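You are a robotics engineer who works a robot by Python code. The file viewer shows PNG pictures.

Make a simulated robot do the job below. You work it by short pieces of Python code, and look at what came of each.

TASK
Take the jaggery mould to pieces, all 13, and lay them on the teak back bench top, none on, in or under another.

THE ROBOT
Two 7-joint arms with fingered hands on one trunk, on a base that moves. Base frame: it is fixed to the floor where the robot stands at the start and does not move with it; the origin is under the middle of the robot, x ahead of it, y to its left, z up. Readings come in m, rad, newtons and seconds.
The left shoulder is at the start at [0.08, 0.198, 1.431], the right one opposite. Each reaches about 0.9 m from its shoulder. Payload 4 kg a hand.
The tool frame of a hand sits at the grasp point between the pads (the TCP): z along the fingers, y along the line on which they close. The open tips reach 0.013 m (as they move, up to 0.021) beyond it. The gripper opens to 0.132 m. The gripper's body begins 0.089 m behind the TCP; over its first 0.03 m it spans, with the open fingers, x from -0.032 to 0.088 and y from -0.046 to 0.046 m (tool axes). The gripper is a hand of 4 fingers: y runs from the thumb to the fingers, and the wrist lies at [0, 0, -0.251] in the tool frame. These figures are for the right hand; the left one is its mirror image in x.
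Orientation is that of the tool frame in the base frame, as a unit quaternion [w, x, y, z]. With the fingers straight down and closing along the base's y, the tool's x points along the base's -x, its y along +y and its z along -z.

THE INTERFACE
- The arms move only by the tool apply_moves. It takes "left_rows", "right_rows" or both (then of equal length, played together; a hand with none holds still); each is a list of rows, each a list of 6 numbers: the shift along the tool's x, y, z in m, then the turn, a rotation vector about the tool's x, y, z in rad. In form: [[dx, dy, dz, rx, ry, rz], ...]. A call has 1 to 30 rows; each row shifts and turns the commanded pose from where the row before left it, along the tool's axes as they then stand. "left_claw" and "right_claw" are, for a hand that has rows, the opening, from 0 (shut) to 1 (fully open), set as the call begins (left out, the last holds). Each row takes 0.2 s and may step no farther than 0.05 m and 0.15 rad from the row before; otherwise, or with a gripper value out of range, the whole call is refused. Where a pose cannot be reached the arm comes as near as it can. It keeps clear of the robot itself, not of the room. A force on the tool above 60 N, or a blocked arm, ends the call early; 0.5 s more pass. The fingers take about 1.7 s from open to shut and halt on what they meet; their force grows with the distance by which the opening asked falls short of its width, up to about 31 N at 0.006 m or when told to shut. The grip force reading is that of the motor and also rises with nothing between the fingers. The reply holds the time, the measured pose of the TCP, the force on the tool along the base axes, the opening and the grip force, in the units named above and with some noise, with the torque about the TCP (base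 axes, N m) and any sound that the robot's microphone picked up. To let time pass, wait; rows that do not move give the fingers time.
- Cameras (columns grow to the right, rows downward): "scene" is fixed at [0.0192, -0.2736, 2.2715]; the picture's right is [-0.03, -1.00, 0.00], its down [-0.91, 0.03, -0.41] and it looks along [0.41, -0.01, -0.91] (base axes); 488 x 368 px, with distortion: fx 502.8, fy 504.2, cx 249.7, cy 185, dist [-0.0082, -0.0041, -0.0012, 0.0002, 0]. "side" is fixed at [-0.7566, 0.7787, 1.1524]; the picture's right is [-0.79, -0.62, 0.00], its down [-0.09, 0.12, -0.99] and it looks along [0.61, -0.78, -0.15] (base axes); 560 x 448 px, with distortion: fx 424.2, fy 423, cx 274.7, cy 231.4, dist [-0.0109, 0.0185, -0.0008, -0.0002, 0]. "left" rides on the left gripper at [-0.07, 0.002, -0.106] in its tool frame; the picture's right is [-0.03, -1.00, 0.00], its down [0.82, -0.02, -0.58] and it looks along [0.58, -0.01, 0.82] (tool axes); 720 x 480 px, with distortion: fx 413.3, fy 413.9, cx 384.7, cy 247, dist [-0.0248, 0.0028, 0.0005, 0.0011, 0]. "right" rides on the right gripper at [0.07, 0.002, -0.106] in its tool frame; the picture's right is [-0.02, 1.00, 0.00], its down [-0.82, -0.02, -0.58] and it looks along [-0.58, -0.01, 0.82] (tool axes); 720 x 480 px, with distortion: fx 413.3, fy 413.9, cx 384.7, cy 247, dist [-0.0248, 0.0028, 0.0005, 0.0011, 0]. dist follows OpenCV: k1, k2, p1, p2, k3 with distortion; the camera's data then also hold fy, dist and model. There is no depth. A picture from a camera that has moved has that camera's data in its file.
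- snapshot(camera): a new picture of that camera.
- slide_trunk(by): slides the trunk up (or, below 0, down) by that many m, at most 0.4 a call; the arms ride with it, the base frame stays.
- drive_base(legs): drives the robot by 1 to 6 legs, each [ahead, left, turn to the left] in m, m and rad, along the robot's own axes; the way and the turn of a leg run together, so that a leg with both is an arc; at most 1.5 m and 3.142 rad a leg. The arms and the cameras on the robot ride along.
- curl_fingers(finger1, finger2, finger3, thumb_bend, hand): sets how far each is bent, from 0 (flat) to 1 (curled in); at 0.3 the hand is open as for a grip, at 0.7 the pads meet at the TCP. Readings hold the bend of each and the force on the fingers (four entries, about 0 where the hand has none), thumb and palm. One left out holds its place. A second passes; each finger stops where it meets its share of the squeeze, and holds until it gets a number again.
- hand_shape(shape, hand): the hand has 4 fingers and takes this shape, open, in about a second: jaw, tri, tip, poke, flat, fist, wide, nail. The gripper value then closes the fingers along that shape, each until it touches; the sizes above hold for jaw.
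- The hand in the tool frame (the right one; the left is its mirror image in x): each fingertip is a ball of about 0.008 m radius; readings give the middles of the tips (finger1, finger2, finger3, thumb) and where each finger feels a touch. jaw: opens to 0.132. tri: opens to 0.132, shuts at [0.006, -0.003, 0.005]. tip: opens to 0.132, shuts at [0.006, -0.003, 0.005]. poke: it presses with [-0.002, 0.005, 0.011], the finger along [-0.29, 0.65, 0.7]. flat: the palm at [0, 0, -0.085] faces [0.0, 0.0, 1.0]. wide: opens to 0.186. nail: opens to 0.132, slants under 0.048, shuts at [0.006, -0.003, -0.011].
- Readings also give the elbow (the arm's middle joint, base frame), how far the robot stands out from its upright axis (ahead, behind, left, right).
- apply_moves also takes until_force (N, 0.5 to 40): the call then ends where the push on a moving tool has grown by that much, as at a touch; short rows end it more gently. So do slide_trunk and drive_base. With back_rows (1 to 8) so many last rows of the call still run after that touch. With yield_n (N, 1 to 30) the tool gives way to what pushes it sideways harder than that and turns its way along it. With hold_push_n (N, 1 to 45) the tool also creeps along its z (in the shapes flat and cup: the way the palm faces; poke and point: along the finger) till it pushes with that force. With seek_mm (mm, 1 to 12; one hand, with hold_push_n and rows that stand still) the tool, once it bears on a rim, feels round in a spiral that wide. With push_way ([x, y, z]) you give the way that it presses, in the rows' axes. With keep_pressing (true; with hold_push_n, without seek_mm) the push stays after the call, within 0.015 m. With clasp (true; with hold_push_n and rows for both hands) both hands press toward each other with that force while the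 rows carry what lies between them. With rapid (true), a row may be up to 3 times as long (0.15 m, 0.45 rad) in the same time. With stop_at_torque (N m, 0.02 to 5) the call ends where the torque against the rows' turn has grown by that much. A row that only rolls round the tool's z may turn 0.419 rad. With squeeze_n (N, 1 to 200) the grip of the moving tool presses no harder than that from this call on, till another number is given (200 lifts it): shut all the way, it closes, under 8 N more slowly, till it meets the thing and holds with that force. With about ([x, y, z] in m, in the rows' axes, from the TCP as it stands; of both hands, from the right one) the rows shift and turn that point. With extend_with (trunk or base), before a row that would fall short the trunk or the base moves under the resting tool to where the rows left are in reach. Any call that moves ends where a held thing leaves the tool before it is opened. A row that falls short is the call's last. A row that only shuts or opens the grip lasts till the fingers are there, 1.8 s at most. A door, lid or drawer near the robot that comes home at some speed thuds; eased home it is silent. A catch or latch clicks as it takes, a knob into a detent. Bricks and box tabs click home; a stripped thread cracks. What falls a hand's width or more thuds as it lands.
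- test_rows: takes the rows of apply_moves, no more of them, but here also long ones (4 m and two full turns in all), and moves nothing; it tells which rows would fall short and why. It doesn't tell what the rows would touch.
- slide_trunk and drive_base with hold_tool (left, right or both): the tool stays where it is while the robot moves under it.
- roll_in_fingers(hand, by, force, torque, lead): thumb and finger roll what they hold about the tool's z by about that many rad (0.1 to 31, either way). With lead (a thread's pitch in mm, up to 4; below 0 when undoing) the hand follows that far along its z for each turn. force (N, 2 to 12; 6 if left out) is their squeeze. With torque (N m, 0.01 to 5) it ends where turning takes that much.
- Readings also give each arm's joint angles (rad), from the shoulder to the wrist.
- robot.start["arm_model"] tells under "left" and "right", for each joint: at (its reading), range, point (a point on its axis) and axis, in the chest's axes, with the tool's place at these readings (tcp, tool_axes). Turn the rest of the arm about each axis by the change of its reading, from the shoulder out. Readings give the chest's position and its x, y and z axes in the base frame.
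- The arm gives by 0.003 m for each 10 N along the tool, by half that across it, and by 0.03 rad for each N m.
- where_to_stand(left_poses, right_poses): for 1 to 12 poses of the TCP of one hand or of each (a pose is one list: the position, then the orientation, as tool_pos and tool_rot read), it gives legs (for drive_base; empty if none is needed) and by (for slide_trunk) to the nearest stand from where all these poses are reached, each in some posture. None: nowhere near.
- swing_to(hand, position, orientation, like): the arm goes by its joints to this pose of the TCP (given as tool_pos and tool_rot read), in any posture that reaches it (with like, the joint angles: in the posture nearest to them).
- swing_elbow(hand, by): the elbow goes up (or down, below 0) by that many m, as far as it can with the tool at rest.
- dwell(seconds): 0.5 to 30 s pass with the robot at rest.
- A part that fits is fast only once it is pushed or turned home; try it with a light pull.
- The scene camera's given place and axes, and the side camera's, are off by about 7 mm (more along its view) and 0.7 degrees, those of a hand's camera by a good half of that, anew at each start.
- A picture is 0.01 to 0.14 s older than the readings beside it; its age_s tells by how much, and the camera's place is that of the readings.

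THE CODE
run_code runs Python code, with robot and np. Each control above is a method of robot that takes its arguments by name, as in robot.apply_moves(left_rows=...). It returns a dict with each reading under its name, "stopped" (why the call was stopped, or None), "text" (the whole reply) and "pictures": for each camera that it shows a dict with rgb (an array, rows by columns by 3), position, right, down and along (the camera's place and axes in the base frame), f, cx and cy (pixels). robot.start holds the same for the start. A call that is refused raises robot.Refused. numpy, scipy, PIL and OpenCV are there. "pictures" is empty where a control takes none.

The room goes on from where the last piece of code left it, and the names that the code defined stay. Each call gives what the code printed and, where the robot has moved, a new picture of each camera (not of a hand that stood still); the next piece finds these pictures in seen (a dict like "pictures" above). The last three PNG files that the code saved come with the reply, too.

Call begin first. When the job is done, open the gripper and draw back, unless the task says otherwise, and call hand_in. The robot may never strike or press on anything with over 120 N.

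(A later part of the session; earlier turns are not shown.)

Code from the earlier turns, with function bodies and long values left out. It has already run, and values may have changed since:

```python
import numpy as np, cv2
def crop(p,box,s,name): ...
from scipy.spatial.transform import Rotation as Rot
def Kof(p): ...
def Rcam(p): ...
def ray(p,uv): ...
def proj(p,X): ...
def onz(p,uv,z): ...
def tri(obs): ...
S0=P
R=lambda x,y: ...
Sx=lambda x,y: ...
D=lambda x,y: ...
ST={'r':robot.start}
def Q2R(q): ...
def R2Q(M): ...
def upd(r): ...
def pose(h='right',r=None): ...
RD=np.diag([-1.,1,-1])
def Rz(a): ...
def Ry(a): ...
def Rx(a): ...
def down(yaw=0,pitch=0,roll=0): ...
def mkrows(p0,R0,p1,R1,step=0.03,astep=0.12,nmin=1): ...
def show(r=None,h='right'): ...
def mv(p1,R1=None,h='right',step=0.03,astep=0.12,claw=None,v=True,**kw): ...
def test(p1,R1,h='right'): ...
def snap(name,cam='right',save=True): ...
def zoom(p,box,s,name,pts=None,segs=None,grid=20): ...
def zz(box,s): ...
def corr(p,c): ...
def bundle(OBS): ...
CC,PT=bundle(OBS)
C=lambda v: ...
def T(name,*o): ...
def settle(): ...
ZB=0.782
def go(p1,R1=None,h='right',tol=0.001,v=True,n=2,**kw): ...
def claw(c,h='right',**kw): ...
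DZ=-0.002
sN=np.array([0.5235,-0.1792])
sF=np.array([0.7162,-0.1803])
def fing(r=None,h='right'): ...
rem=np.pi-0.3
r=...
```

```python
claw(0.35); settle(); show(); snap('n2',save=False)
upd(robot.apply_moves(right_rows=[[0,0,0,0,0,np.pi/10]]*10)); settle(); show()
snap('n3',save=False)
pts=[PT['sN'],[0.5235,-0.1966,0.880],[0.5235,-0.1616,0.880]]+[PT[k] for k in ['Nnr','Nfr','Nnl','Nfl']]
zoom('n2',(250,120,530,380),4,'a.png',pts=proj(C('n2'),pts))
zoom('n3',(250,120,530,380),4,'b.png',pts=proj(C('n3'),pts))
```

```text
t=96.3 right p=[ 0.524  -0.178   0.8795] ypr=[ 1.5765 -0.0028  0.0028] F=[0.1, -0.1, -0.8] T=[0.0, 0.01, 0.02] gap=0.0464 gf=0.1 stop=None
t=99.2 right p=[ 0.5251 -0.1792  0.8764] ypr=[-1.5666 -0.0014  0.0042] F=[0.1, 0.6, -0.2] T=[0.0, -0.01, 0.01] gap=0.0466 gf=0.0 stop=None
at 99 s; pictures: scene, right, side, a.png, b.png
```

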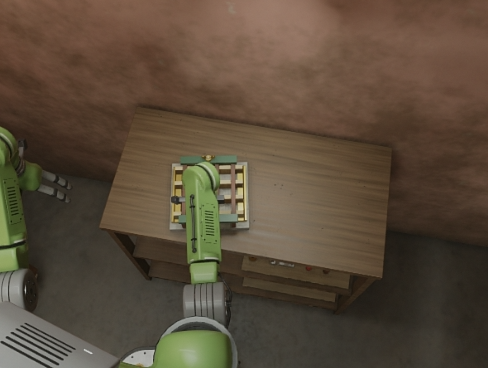

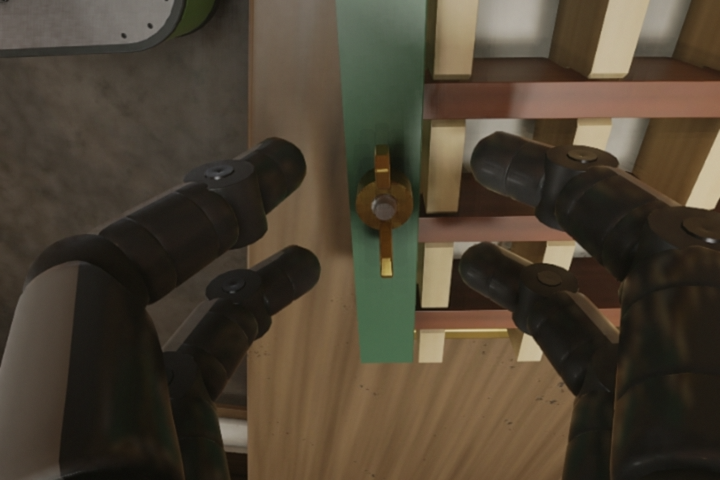

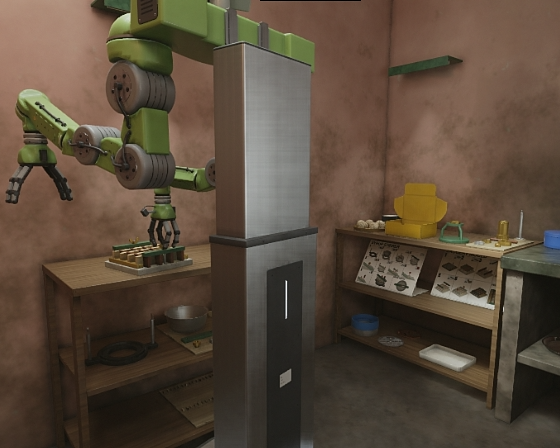

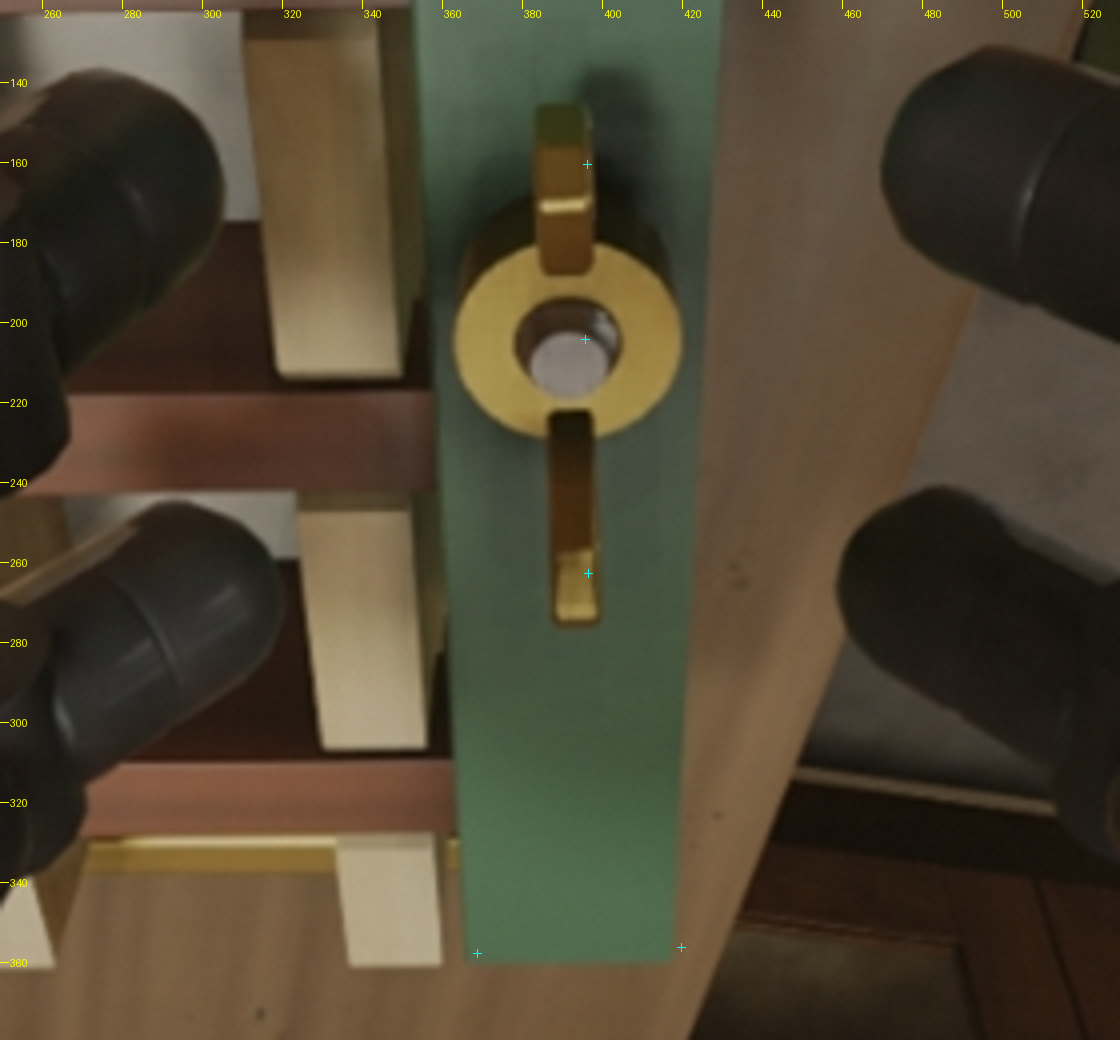

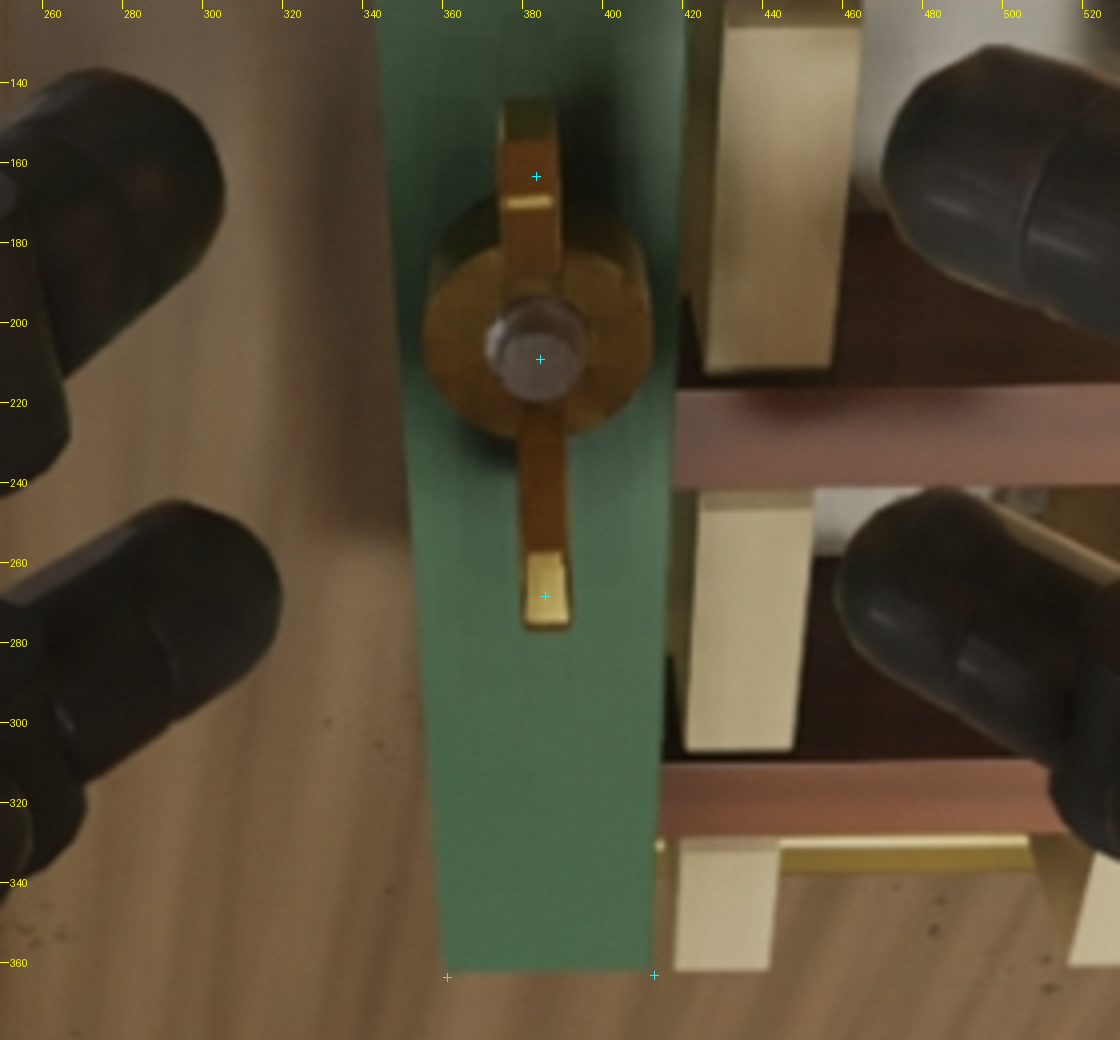

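```python
Z3=[[0]*6]*3
def rel(dw,h='right',n=1,still=0,**kw):
    p,M=pose(h); d=M.T@np.array(dw,float)/n
    return upd(robot.apply_moves(**{h+'_rows':[[float(d[0]),float(d[1]),float(d[2]),0,0,0]]*n+[[0]*6]*still},**kw))
def mf(h='right'): return np.array(ST['r'][h+'_mean force'])
def stroke(rise=0.0007,sq=8):
    claw(0.0,squeeze_n=sq); settle(); g=ST['r']['right_finger_gap']; f0=mf(); ff=ST['r']['right_finger forces']
    if g>0.004 or min(ff[0],ff[1],ff[2],ff[4])<1: print('odd grip',g,ff); return 'odd'
    n=12
    r=upd(robot.apply_moves(right_rows=[[0,0,-rise/n,0,0,-np.pi/n]]*n+[[0]*6]*4,stop_at_torque=0.4))
    if r['stopped']: show(); return 'stop'
    f1=mf(); tq=r['right_wrist_torque'][2]; p1=pose()[0]
    up=0; att=False; fs=[]
    while up<0.0065:
        rel([0,0,0.001],still=4); up+=0.001; f=mf(); fs.append(round(f[2],1))
        if f[2]<-2.5: att=True; break
    print(f'gap {g} f0 {f0} f1 {f1} tq {tq} p {p1} pull {fs}')
    if not att: return 'free'
    rel([0,0,-up]); claw(0.35)
    r=upd(robot.apply_moves(right_rows=[[0,0,0,0,0,np.pi/9]]*9))
    if r['stopped']: show(); return 'stop'
    ST['df']=f1-f0
    return 'ok'
rel([-0.0011,0.0006,0.0007])
NS=1
for i in range(3):
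    s=stroke(); NS+=1
    if s!='ok': break
print(s,NS); settle(); show(); snap('n4',save=False)
zoom('n4',(310,130,470,290),5,'a.png')
```

```text
gap 0.0 f0 [-1.13  0.02  0.22] f1 [-0.74  1.92 -0.64] tq -0.05 p [ 0.5242 -0.1764  0.8771] pull [np.float64(-1.0), np.float64(-3.1)]
gap 0.0 f0 [-0.42  0.06 -0.5 ] f1 [-0.17  0.2  -0.63] tq 0.0 p [ 0.5245 -0.178   0.8784] pull [np.float64(-4.9)]
gap 0.0027 f0 [ 0.24 -0.33 -0.36] f1 [-0.65 -0.41 -0.03] tq 0.02 p [ 0.5229 -0.1784  0.8815] pull [np.float64(-1.2), np.float64(-4.0)]
ok 4
t=138.2 right p=[ 0.5244 -0.1778  0.8808] ypr=[-1.568   0.0028 -0.0028] F=[0.1, -0.2, -0.6] T=[-0.01, 0.01, 0.01] gap=0.0463 gf=0.0 stop=None
at 138 s; pictures: scene, right, side, a.png
```

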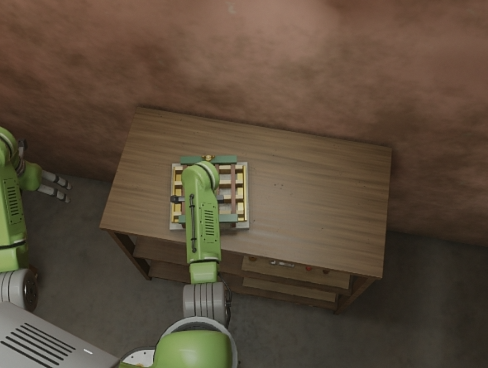

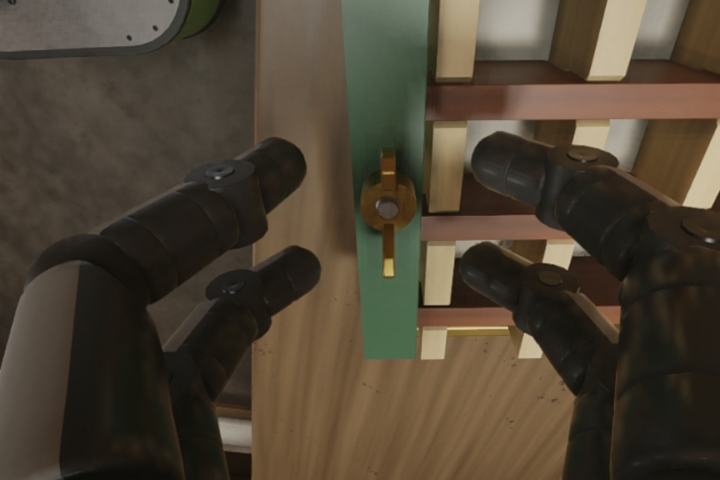

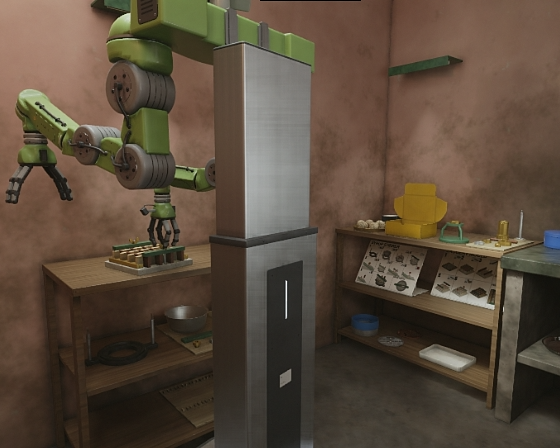

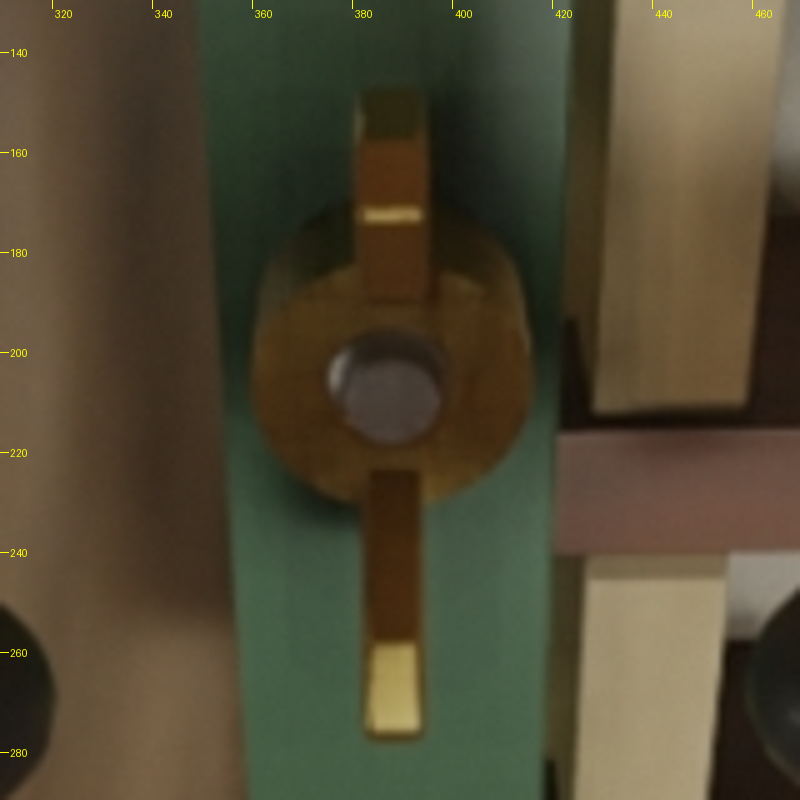

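```python
rel([0,0,-0.0007])
for i in range(8):
    s=stroke(rise=0.0005); NS+=1
    if s!='ok': break
print(s,NS); settle(); show(); snap('n5',save=False)
zoom('n5',(310,130,470,290),5,'a.png')
```

```text
gap 0.0032 f0 [ 1.16 -0.38  0.08] f1 [-3.5   3.14  0.02] tq -0.02 p [ 0.523  -0.1769  0.8815] pull [np.float64(0.0), np.float64(-1.4), np.float64(-3.5)]
gap 0.0 f0 [-1.44  0.14  0.01] f1 [-0.09  2.31  1.96] tq -0.05 p [ 0.5246 -0.178   0.8822] pull [np.float64(-0.1), np.float64(-2.5)]
gap 0.0022 f0 [-0.29  0.13  0.22] f1 [-3.48  2.66 -0.31] tq -0.06 p [ 0.5234 -0.1786  0.88  ] pull [np.float64(-1.7), np.float64(-3.4)]
gap 0.0 f0 [0.19 0.04 0.46] f1 [-4.41  2.41  1.57] tq -0.03 p [ 0.5238 -0.1789  0.8803] pull [np.float64(0.0), np.float64(-2.5)]
gap 0.0002 f0 [-1.15  0.53  0.01] f1 [0.61 2.38 0.13] tq -0.02 p [ 0.5245 -0.1784  0.8802] pull [np.float64(0.0), np.float64(0.0), np.float64(-0.1), np.float64(-1.0), np.float64(-0.9), np.float64(-0.4), np.float64(-0.1)]
free 9
t=204.6 right p=[ 0.5249 -0.1785  0.8865] ypr=[ 1.5722 -0.0071 -0.0014] F=[0.0, -0.9, -0.3] T=[-0.01, 0.01, -0.02] gap=0.0014 gf=7.9 stop=None
   >> right_touch: [[0.0191, 0.0026, 0.0048], [-0.0184, 0.0024, 0.0051], [-0.0193, -0.0023, 0.0044], [0.0171, -0.0009, 0.0043]]
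at 205 s; pictures: scene, right, side, a.png
```

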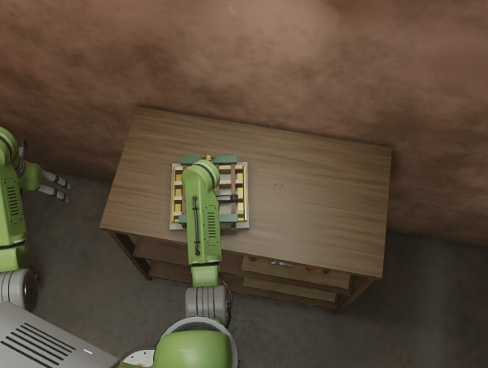

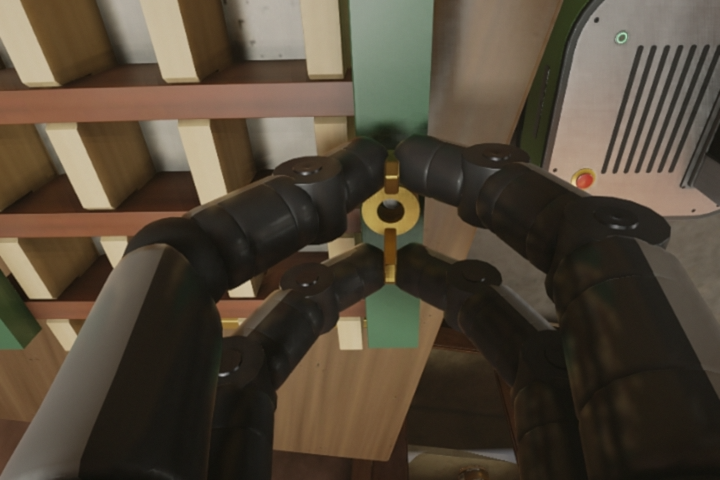

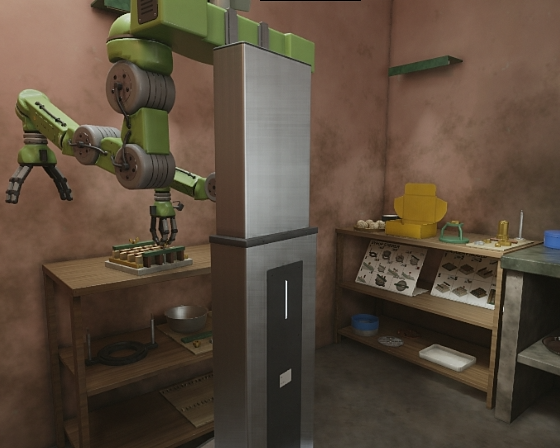

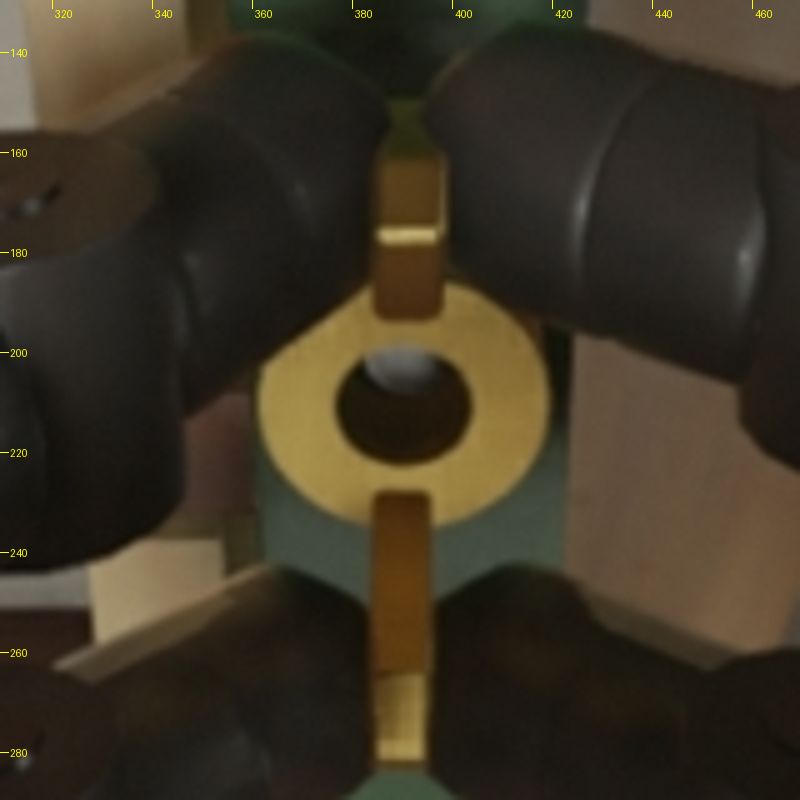

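```python
rel([0,0,0.02],n=10,until_force=4); show()
rel([0,0,0.04],n=3); settle(); show(); snap('n6',save=True)
# bench outline from hand-camera views (camera heights read 2 mm high)
zb=ZB-DZ
print('far left',onz(C('v1'),(590,409),zb),onz(C('v3'),(590,392),zb),onz(C('v2'),(187,394),zb))
print('near left',onz(C('v2'),(467,426),zb))
print('near edge',onz(C('v5'),(0,20),zb),onz(C('v5'),(520,117),zb),onz(C('v4'),(221,479),zb))
print('far edge',onz(C('v1'),(190,365),zb),onz(C('v3'),(190,344),zb),onz(C('v4'),(507,478),zb))
for xy in [(0.716,-0.18),(0.75,-0.18),(0.54,-0.66),(0.66,0.06),(0.76,-0.45),(0.72,-0.63)]:
    print(xy,robot.where_to_stand(right_poses=[[*xy,0.85]+R2Q(down(-0.2)),[*xy,0.93]+R2Q(down(-0.2))])['text'])
print(test([0.716,-0.18,0.877],down(np.pi/2)))
```

```text
t=207.1 right p=[ 0.5247 -0.1789  0.9072] ypr=[ 1.5722 -0.0071 -0.0014] F=[0.6, 0.0, -0.6] T=[0.03, 0.02, 0.0] gap=0.0014 gf=7.6 stop=None
   >> right_touch: [[0.0194, 0.0028, 0.0047], [-0.0183, 0.0023, 0.0044], [-0.0185, -0.0016, 0.0053], [0.0179, -0.0012, 0.004]]
t=208.6 right p=[ 0.524  -0.1787  0.9469] ypr=[ 1.5722 -0.0071 -0.0014] F=[-0.2, 0.5, -0.9] T=[-0.04, 0.04, 0.03] gap=0.0014 gf=7.6 stop=None
   >> right_touch: [[0.0192, 0.0027, 0.0049], [-0.018, 0.0025, 0.0048], [-0.019, -0.0018, 0.0052], [0.0179, -0.0012, 0.004]]
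far left [0.9591 0.0774 0.784 ] [0.9596 0.0706 0.784 ] [0.8915 0.0844 0.784 ]
near left [0.5273 0.1619 0.784 ]
near edge [ 0.413  -0.3918  0.784 ] [ 0.4763 -0.0976  0.784 ] [ 0.3532 -0.665   0.784 ]
far edge [ 0.8515 -0.4576  0.784 ] [ 0.8609 -0.4111  0.784 ] [ 0.808  -0.6772  0.784 ]
(0.716, -0.18) legs: [[0.15, 0.0, 0.0]]
by: -0.1
(0.75, -0.18) legs: [[0.225, 0.075, 0.0]]
by: 0.0
(0.54, -0.66) legs: [[0.15, -0.15, 0.0]]
by: 0.0
(0.66, 0.06) legs: [[0.15, 0.075, 0.0]]
by: 0.0
(0.76, -0.45) legs: [[0.15, -0.15, 0.0], [0.0, 0.0, 0.262]]
by: -0.1
(0.72, -0.63) legs: [[0.15, -0.225, 0.0], [0.0, 0.0, 0.262]]
by: -0.1
right hand would fall short: row 5 (row 5: the arm is stretched; short by 0.019 m and 0.0 rad; the last pose is in reach with the trunk moved by -0.1 m; with extend_with the robot looks for a place from which the rows are in reach)
right fingertips at the last pose, as now bent (base frame): [[0.707, -0.198, 0.873], [0.709, -0.162, 0.873], [0.724, -0.162, 0.873], [0.723, -0.198, 0.874]]
at 209 s; pictures: scene, right, side, n6.png
```

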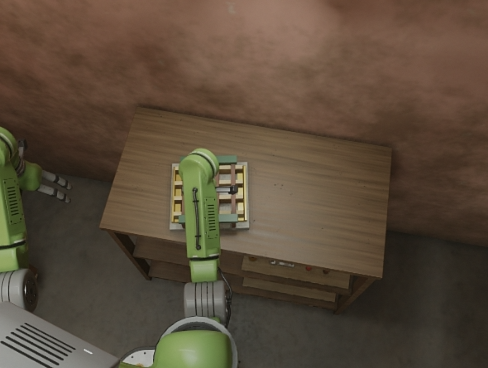

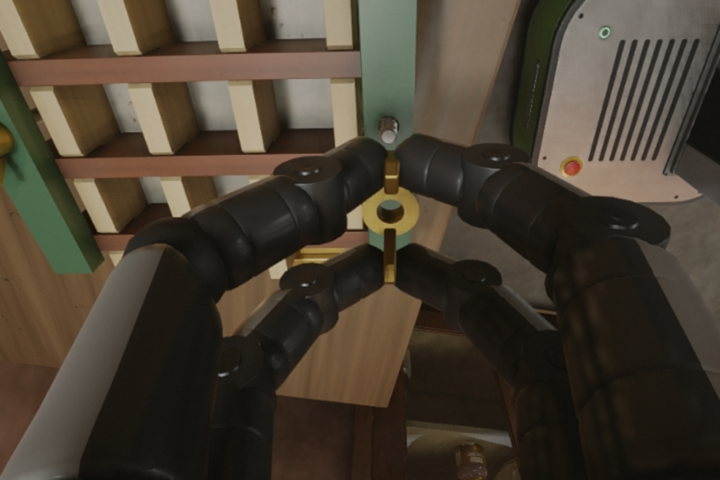

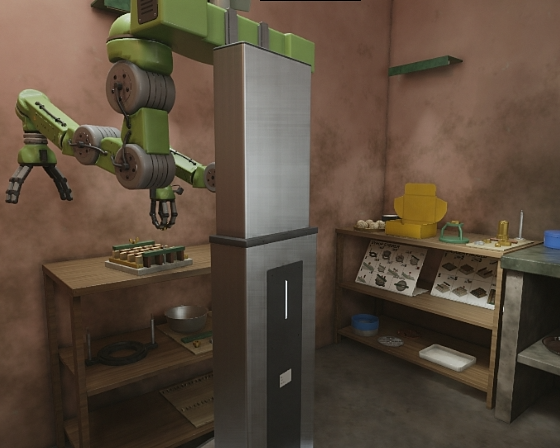

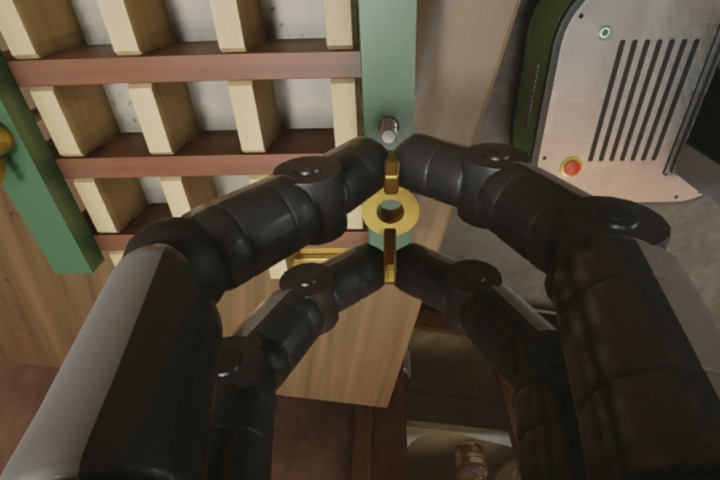

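```python
p=snap('l1','left',save=False)
print('cabinet',onz(p,(212,5),0),onz(p,(210,280),0),'cab top?',onz(S0['left'],(160,8),0.9))
print('base front',onz(C('n6'),(514,110),0.05),onz(C('n6'),(514,110),0.15),onz(C('n6'),(514,110),0.25))
print('base front l',onz(p,(470,125),0.05),onz(p,(470,125),0.15),onz(p,(470,125),0.25))
print(tri([(C('n6'),(571,167)),(C('n5'),(584,181)),(C('v2'),(597,207)),(p,(428,182)),(S0['left'],(359,206))]))
try:
    r=upd(robot.swing_to(hand='left',position=[0.34,0.30,1.03],orientation=R2Q(down(np.pi)))); show(h='left'); print(r['left_joint angles'],r['left_elbow'],r['stands out'])
except robot.Refused as e: print(e)
```

```text
cabinet [0.4888 0.6733 0.    ] [-0.4037  0.8692  0.    ] cab top? [0.6679 0.2342 0.9   ]
base front [0.2203 0.0644 0.05  ] [0.2507 0.0336 0.15  ] [0.281  0.0029 0.25  ]
base front l [ 0.217  -0.0007  0.05  ] [0.2505 0.0212 0.15  ] [0.284 0.043 0.25 ]
(array([0.1396, 0.1271, 0.2518]), [2.246183515342818, 1.3424374702091362, 1.5559547388346564, 0.1752449533501259, 0.5272043420674277])
it found no way there; nothing moved
at 209 s; pictures: scene, side
```

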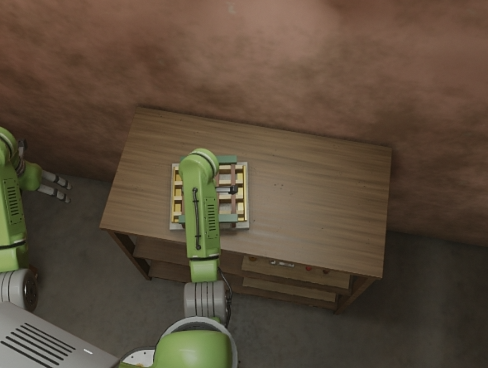

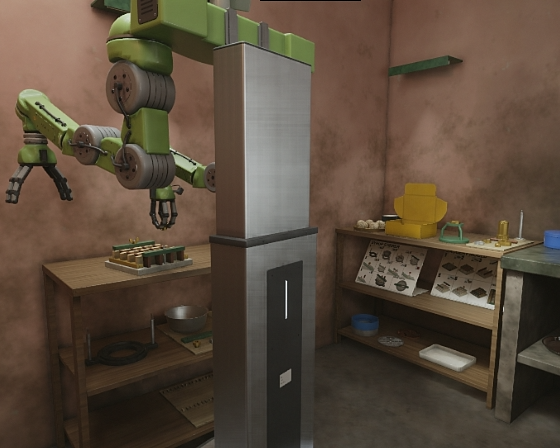

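```python
def test(p1,R1,h='right'):
    p0,R0=pose(h); rows=mkrows(p0,R0,np.array(p1,float),R1,0.05,0.15)[:30]
    return robot.test_rows(**{h+'_rows':rows})['text'].split('\n')[0]
for pp in [(0.36,0.33,0.95),(0.40,0.33,0.97),(0.36,0.40,1.0),(0.33,0.36,0.92)]:
    for yaw in [0.5,1.5,-1.0]:
        print(pp,yaw,test(pp,down(yaw),'left')[:150])
```

```text
(0.36, 0.33, 0.95) 0.5 left hand would fall short: row 1, 2 (row 1: joint 3, 6 at its end (1 is at the shoulder); short by 0.034 m and 0.07 rad; another posture of the arm r
(0.36, 0.33, 0.95) 1.5 left hand would fall short: row 1, 3 (row 1: joint 3, 6 at its end (1 is at the shoulder); short by 0.011 m and 0.07 rad; another posture of the arm r
(0.36, 0.33, 0.95) -1.0 left hand would fall short: row 1, 2, 3, 4, 5, 6, 7 (row 1: joint 3, 6, 7 at its end (1 is at the shoulder); short by 0.025 m and 0.105 rad; another p
(0.4, 0.33, 0.97) 0.5 left hand would fall short: row 1 (row 1: joint 3, 6 at its end (1 is at the shoulder); short by 0.034 m and 0.087 rad; another posture of the arm rea
(0.4, 0.33, 0.97) 1.5 left hand would fall short: row 2 (row 2: joint 3, 6 at its end (1 is at the shoulder); short by 0.017 m and 0.14 rad; another posture of the arm reac
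(0.4, 0.33, 0.97) -1.0 left hand would fall short: row 1, 2, 3, 4, 5, 6, 7 (row 1: joint 3, 6, 7 at its end (1 is at the shoulder); short by 0.018 m and 0.105 rad; another p
(0.36, 0.4, 1.0) 0.5 left hand would fall short: row 1, 2, 3 (row 1: joint 3, 6 at its end (1 is at the shoulder); short by 0.044 m and 0.087 rad; another posture of the a
(0.36, 0.4, 1.0) 1.5 left hand would fall short: row 1, 2, 3 (row 1: joint 3, 6 at its end (1 is at the shoulder); short by 0.018 m and 0.105 rad; another posture of the a
(0.36, 0.4, 1.0) -1.0 left hand would fall short: row 1, 2, 3, 4, 5, 6, 7 (row 1: joint 3, 6, 7 at its end (1 is at the shoulder); short by 0.03 m and 0.122 rad; another po
(0.33, 0.36, 0.92) 0.5 left hand would fall short: row 1 (row 1: joint 3, 6 at its end (1 is at the shoulder); short by 0.034 m and 0.07 rad; another posture of the arm reac
(0.33, 0.36, 0.92) 1.5 left hand would fall short: row 1 (row 1: joint 3, 6 at its end (1 is at the shoulder); short by 0.013 m and 0.07 rad; another posture of the arm reac
(0.33, 0.36, 0.92) -1.0 left hand would fall short: row 1, 2, 3, 4, 5, 6, 7 (row 1: joint 3, 6, 7 at its end (1 is at the shoulder); short by 0.03 m and 0.105 rad; another po
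at 209 s; pictures: scene, side
```

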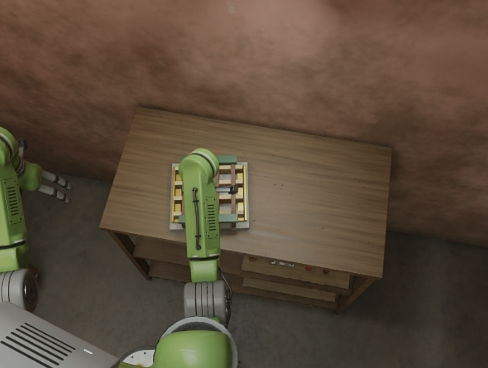

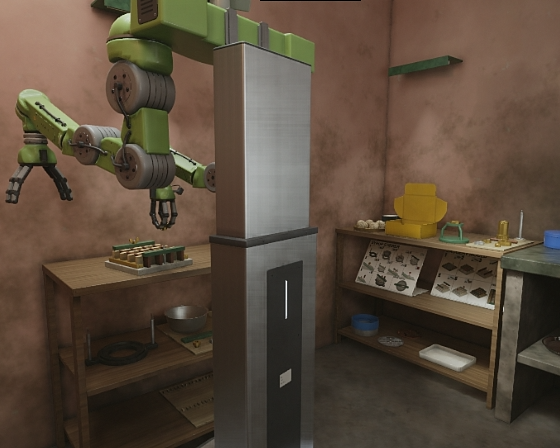

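```python
mv([0.53,0.27,0.99],down(0.3),h='left',step=0.015,astep=0.06); settle()
print(ST['r']['left_joint angles'])
print(test((0.38,0.38,0.95),down(1.2),'left'))
mv([0.38,0.38,0.95],down(1.2),h='left',step=0.02,astep=0.1); settle(); show(h='left')
print(ST['r']['left_joint angles'],ST['r']['left_elbow'],ST['r']['stands out'])
```

```text
t=210.3 left p=[0.5299 0.2713 0.9896] ypr=[ 0.2971 -0.0003  0.002 ] F=[0.0, -0.3, -0.3] T=[-0.02, -0.01, 0.04] gap=0.1317 gf=0.1 stop=None
   >> right_touch: [[0.0182, 0.0032, 0.0052], [-0.0175, 0.0022, 0.0055], [-0.0188, -0.002, 0.0053], [0.0176, -0.0011, 0.0041]]
[0.161, -0.084, 1.424, 0.625, 2.094, 2.578, -2.48]
every row is in reach
t=213.3 left p=[0.3791 0.3773 0.9487] ypr=[ 1.2037  0.0017 -0.0061] F=[-0.3, -0.2, -0.8] T=[0.0, 0.0, 0.01] gap=0.1317 gf=0.1 stop=None
   >> right_touch: [[0.0199, 0.0026, 0.0059], [-0.018, 0.0017, 0.0051], [-0.0196, -0.0028, 0.0053], [0.0185, -0.0003, 0.0036]]
t=213.8 left p=[0.3786 0.3786 0.9486] ypr=[ 1.2037  0.0006 -0.0044] F=[0.2, 0.4, -0.7] T=[-0.02, -0.01, 0.04] gap=0.1317 gf=0.0 stop=None
   >> right_touch: [[0.0196, 0.0031, 0.0052], [-0.0176, 0.0023, 0.0046], [-0.0198, -0.0019, 0.0044], [0.0169, -0.0009, 0.0047]]
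[0.552, -0.63, 1.491, 1.121, 2.077, 2.609, -1.988] [0.1242, 0.2254, 1.1133] [0.583, 0.275, 0.471, 0.275]
at 214 s; pictures: scene, left, side
```

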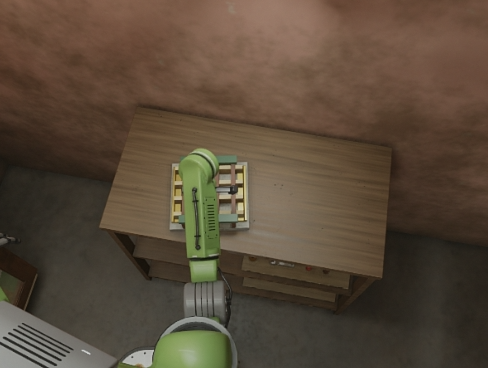

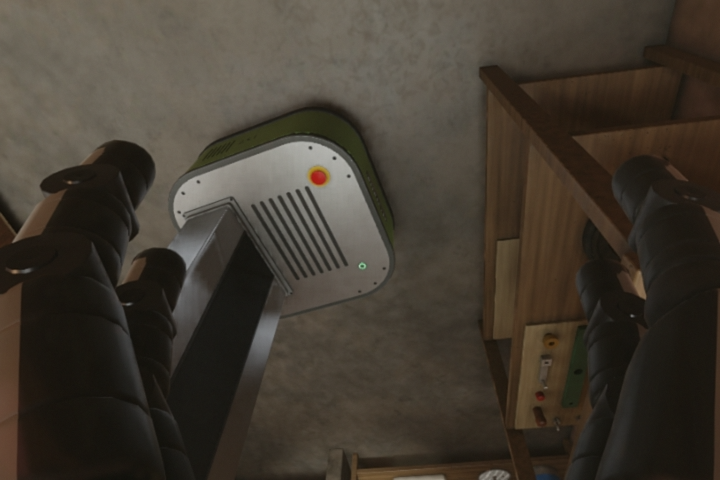

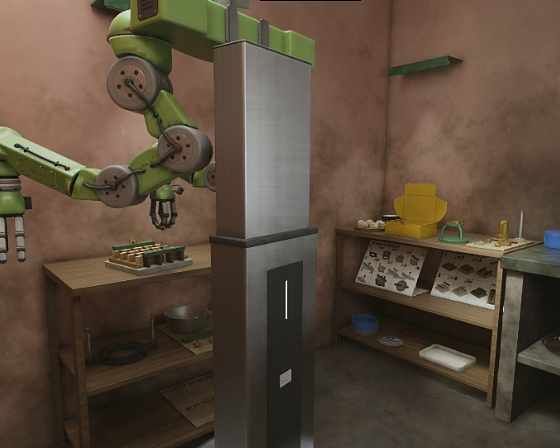

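```python
O=np.array([0.527,0.162]); ANG=-0.207
E1=np.array([np.cos(ANG),np.sin(ANG)]); E2=np.array([-np.sin(ANG),np.cos(ANG)])
def B2W(d,l): return O+d*E1+l*E2
def W2B(p): q=np.array(p[:2])-O; return np.array([q@E1,q@E2])
p=seen['left']
for q,z in [((481,70),0),((483,325),0),((486,200),0.12),((486,200),0.2)]: print(onz(p,q,z),W2B(onz(p,q,z)))
print('base',onz(p,(394,225),0.05),onz(p,(394,225),0.12))
r=upd(robot.drive_base(legs=[[0,0,-0.2],[0.115,0,0]],hold_tool='right')); show(); print(r['robot x, y, heading'],r['right_joint angles'],r['left_tool_pos'])
```

```text
[0.5501 0.1512 0.    ] [ 0.0248 -0.0058]
[ 0.3753 -0.7121  0.    ] [ 0.0312 -0.8866]
[ 0.4789 -0.132   0.12  ] [ 0.0133 -0.2976]
[ 0.4721 -0.0826  0.2   ] [-0.0034 -0.2507]
base [ 0.2184 -0.1663  0.05  ] [ 0.2311 -0.1237  0.12  ]
t=218.8 right p=[ 0.5227 -0.1771  0.9495] ypr=[ 1.5722 -0.0028 -0.0028] F=[-0.4, -0.2, -0.3] T=[-0.02, -0.03, 0.02] gap=0.0015 gf=8.0 stop=None
   >> right_touch: [[0.0192, 0.0032, 0.0049], [-0.0181, 0.0019, 0.0058], [-0.0184, -0.0025, 0.0056], [0.0178, -0.0012, 0.0047]]
[0.1116, -0.0274, -0.196] [-0.34, -0.536, 1.531, 0.942, 0.991, -2.51, -2.007] [0.5552, 0.2752, 0.9486]
at 219 s; pictures: scene, left, side
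```

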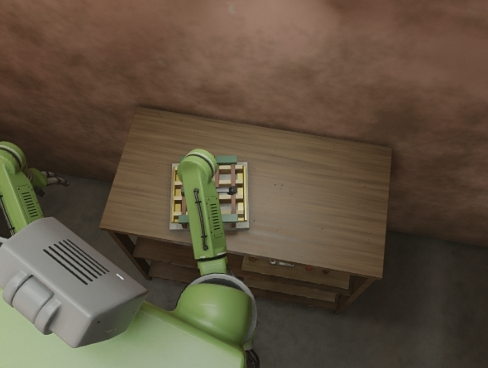

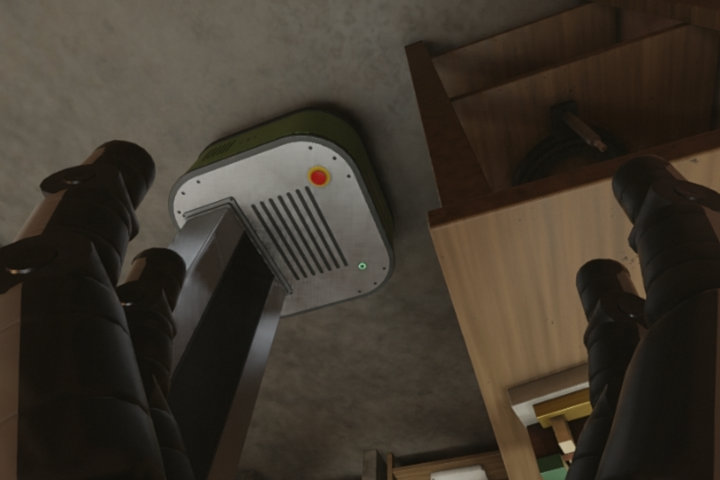

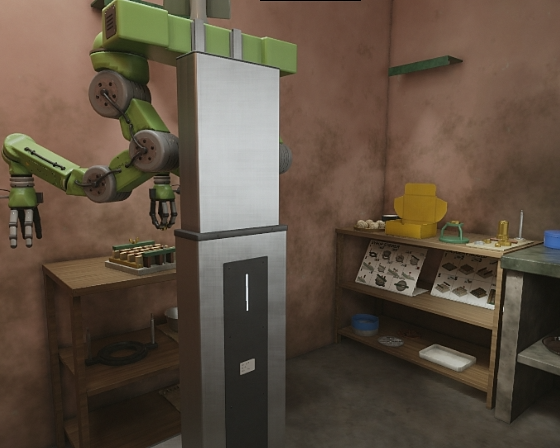

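```python
settle(); snap('d1',save=False)
pts=[PT[k] for k in PT]
zoom('d1',(0,0,720,480),1.6,'a.png',pts=proj(C('d1'),pts),grid=40)
for d,l,yaw in [(0.15,-0.825,ANG),(0.15,-0.525,ANG),(0.15,-0.07,ANG),(0.15,-0.135,ANG),(0.325,-0.55,ANG+np.pi/2),(0.325,-0.75,ANG+np.pi/2),(0.335,-0.33,ANG+np.pi/2),(0.30,-0.2,ANG+np.pi/2)]:
    xy=B2W(d,l); print(d,l,xy,test([*xy,0.81],down(yaw))[:200])
print(test([*sF,0.877],down(np.pi/2)))
```

```text
0.15 -0.825 [ 0.5042 -0.6762] every row is in reach
0.15 -0.525 [ 0.5659 -0.3826] every row is in reach
0.15 -0.07 [0.6594 0.0627] every row is in reach
0.15 -0.135 [ 0.6461 -0.0009] every row is in reach
0.325 -0.55 [ 0.732  -0.4431] right hand would fall short: row 8 (row 8: the arm is stretched; short by 0.029 m and 0.017 rad; the last pose is in reach with the trunk moved by -0.1 m; with extend_with the robot looks for a place 
0.325 -0.75 [ 0.6909 -0.6388] right hand would fall short: row 9, 10, 11 (row 9: joint 7 at its end (1 is at the shoulder); short by 0.008 m and 0.0 rad; no clear posture reaches the last pose from here; it does with the base 0.1 
0.335 -0.33 [ 0.787  -0.2298] right hand would fall short: row 7 (row 7: the arm is stretched; short by 0.042 m and 0.035 rad; the last pose is in reach with the trunk moved by -0.15 m; with extend_with the robot looks for a place
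0.3 -0.2 [ 0.7795 -0.0954] right hand would fall short: row 6, 7 (row 6: the arm is stretched; short by 0.006 m and 0.0 rad; the last pose is in reach with the trunk moved by -0.2 m; with extend_with the robot looks for a place
every row is in reach
at 219 s; pictures: scene, side, a.png
```

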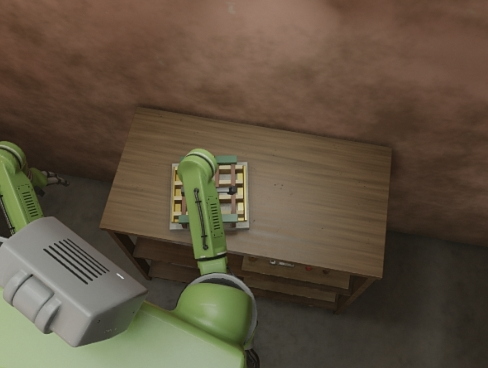

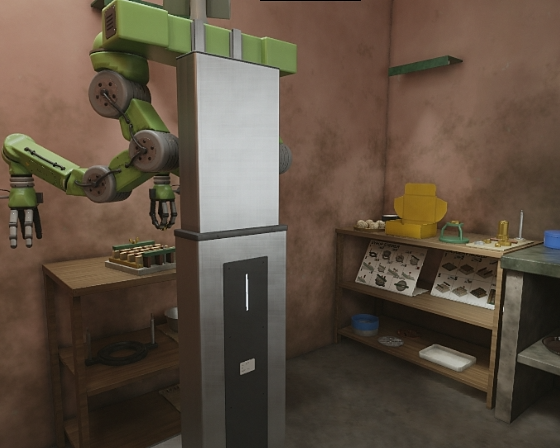

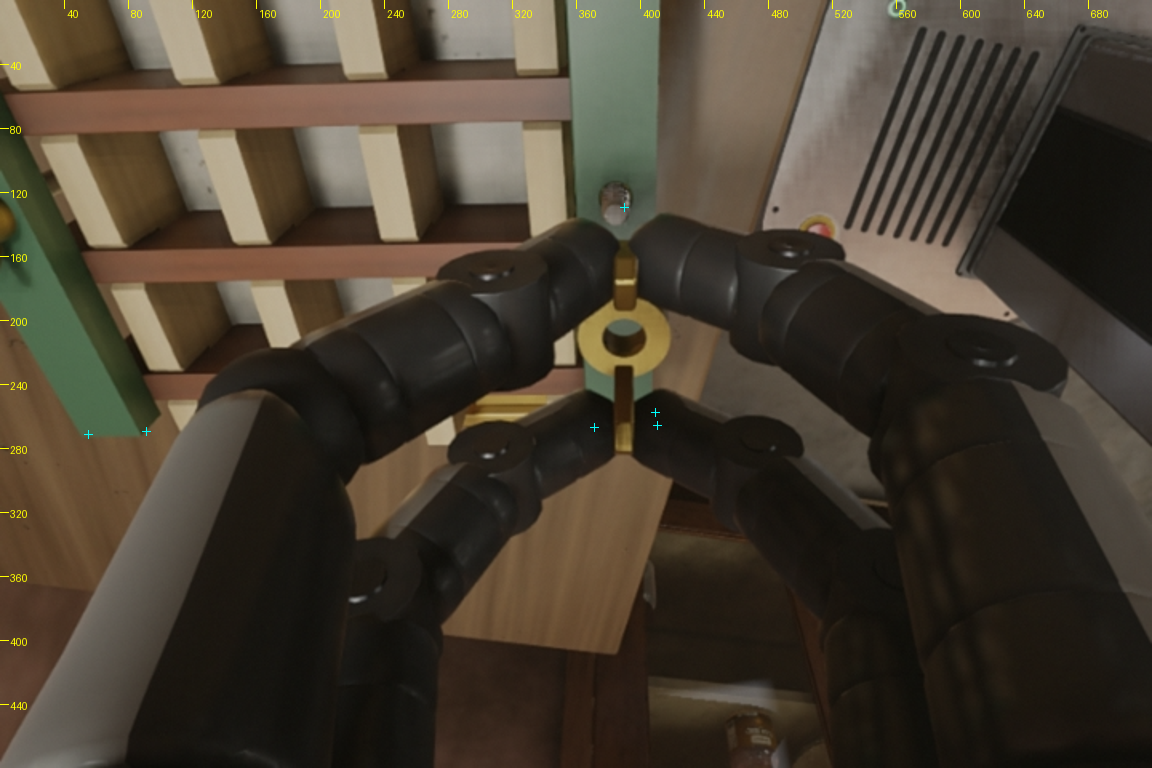

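```python
print(test([0.46,0.39,0.95],down(1.3),'left'))
mv([0.46,0.39,0.95],down(1.3),h='left',step=0.02)
def show(r=None,h='right',touch=False):
    r=r or ST['r']; p,M=pose(h,r)
    e=Rot.from_matrix(M@RD.T).as_euler('ZYX')
    print(f"t={r['t']} {h} p={p} ypr={e} F={r[h+'_contact_force']} T={r[h+'_wrist_torque']} gap={r[h+'_finger_gap']} gf={r[h+'_finger_force']} stop={r['stopped']}")
    for l in r['text'].split('\n'):
        if any(w in l.lower() for w in ['sound','heard','click','thud','short']+(['touch'] if touch else [])): print('   >>',l)
xy=B2W(0.055,-0.06); print(xy)
print(test([*xy,0.93],down(ANG+np.pi/2)))
mv([*xy,0.93],down(ANG+np.pi/2),step=0.025)
go([*xy,0.815],down(ANG+np.pi/2),step=0.02)
rel([0,0,-0.025],n=25,until_force=2.5); show()
settle(); show(touch=True); print(mf())
snap('p1',save=False)
```

```text
every row is in reach
t=222.2 left p=[0.4595 0.3882 0.9531] ypr=[ 1.3042  0.004  -0.002 ] F=[-0.9, -0.6, 0.4] T=[0.01, 0.0, 0.0] gap=0.1317 gf=0.1 stop=None
   >> right_touch: [[0.0196, 0.0028, 0.005], [-0.0179, 0.0022, 0.0054], [-0.0185, -0.0022, 0.0052], [0.019, -0.0017, 0.0037]]
[0.5685 0.092 ]
every row is in reach
t=225.0 right p=[0.5664 0.0927 0.9313] ypr=[ 1.361   0.0053 -0.0034] F=[-0.6, -0.4, 0.2] T=[-0.02, 0.0, 0.01] gap=0.0016 gf=7.9 stop=None
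t=229.8 right p=[0.5699 0.0889 0.8156] ypr=[1.3639 0.0003 0.0028] F=[-0.1, -0.5, -1.2] T=[0.0, -0.02, 0.0] gap=0.0015 gf=8.0 stop=None
t=233.9 right p=[0.5688 0.0898 0.7996] ypr=[1.3639 0.0003 0.0028] F=[-0.9, 0.0, 0.5] T=[-0.02, 0.01, -0.01] gap=0.0013 gf=8.4 stop=stopped in row 18 (right hand): the force on the tool changed by as much as was asked; the commanded pose now lies on the row's line, as far along as the tool got
t=234.5 right p=[0.5688 0.0898 0.7996] ypr=[1.3639 0.0003 0.0028] F=[-0.5, 0.7, 0.7] T=[-0.01, 0.02, 0.0] gap=0.0013 gf=8.5 stop=None
   >> right_touch: [[0.019, 0.0029, 0.0051], [-0.018, 0.0021, 0.0053], [-0.019, -0.0016, 0.005], [0.0181, -0.0012, 0.0043]]
[-0.03  0.14  0.36]
at 234 s; pictures: scene, right, left, side
```

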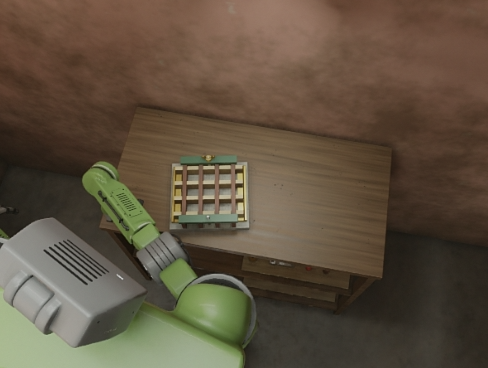

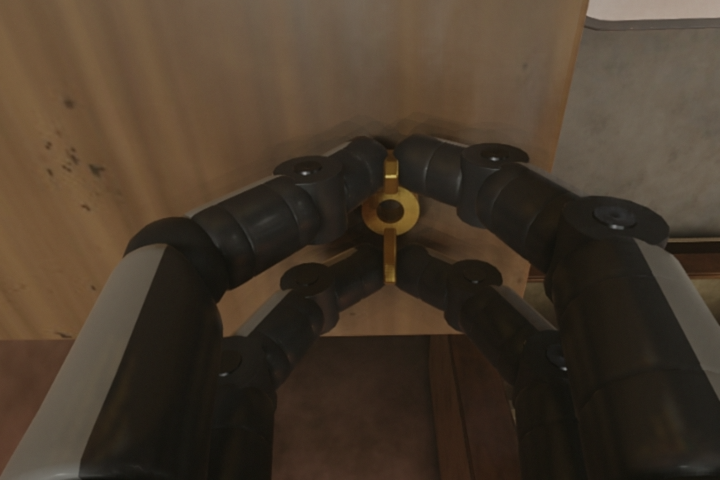

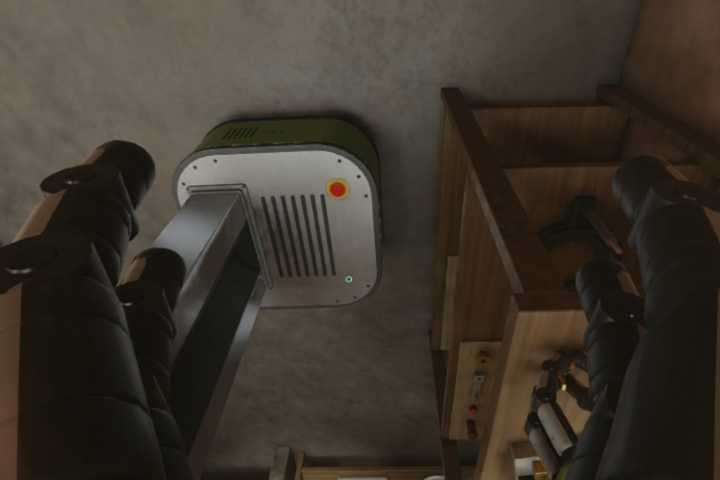

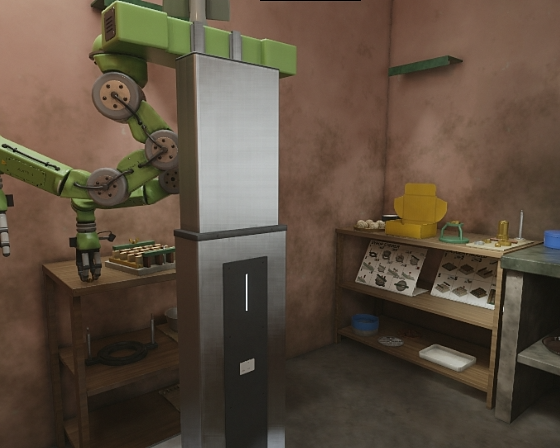

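```python
claw(0.12); claw(0.35); settle()
rel([0,0,0.03],n=4); rel([0,0,0.10],n=4); settle(); show(); snap('p1b')
print(test([*sF,0.93],down(0)))
mv([*sF,0.93],down(0),step=0.03)
go([*sF,0.915],down(-np.pi/2))
go([*sF,0.8765],down(-np.pi/2),step=0.01,until_force=5)
print(ST['r']['right_joint angles'])
snap('f1',save=False)
zoom('f1',(310,130,470,290),5,'a.png',pts=[(388,212)])
```

```text
t=240.1 right p=[0.5684 0.0895 0.9295] ypr=[1.3639 0.0003 0.0028] F=[-0.2, -0.2, -0.1] T=[0.03, 0.01, 0.0] gap=0.0456 gf=0.1 stop=None
every row is in reach
t=243.1 right p=[ 0.7154 -0.1796  0.9289] ypr=[ 0.002 -0.     0.004] F=[0.3, 0.9, 1.3] T=[-0.02, 0.01, 0.03] gap=0.0456 gf=0.1 stop=None
t=247.9 right p=[ 0.7162 -0.1805  0.9152] ypr=[-1.5736  0.0042  0.0014] F=[-0.1, -0.3, -0.2] T=[0.03, 0.0, -0.01] gap=0.0456 gf=0.0 stop=None
t=251.3 right p=[ 0.7157 -0.1802  0.8769] ypr=[-1.5736  0.0042 -0.0014] F=[0.6, -1.3, -0.1] T=[0.02, -0.01, 0.01] gap=0.0456 gf=0.0 stop=None
[-0.284, 0.579, 0.873, 0.054, 0.576, -1.82, 0.663]
at 251 s; pictures: scene, right, side, p1b.png, a.png
```

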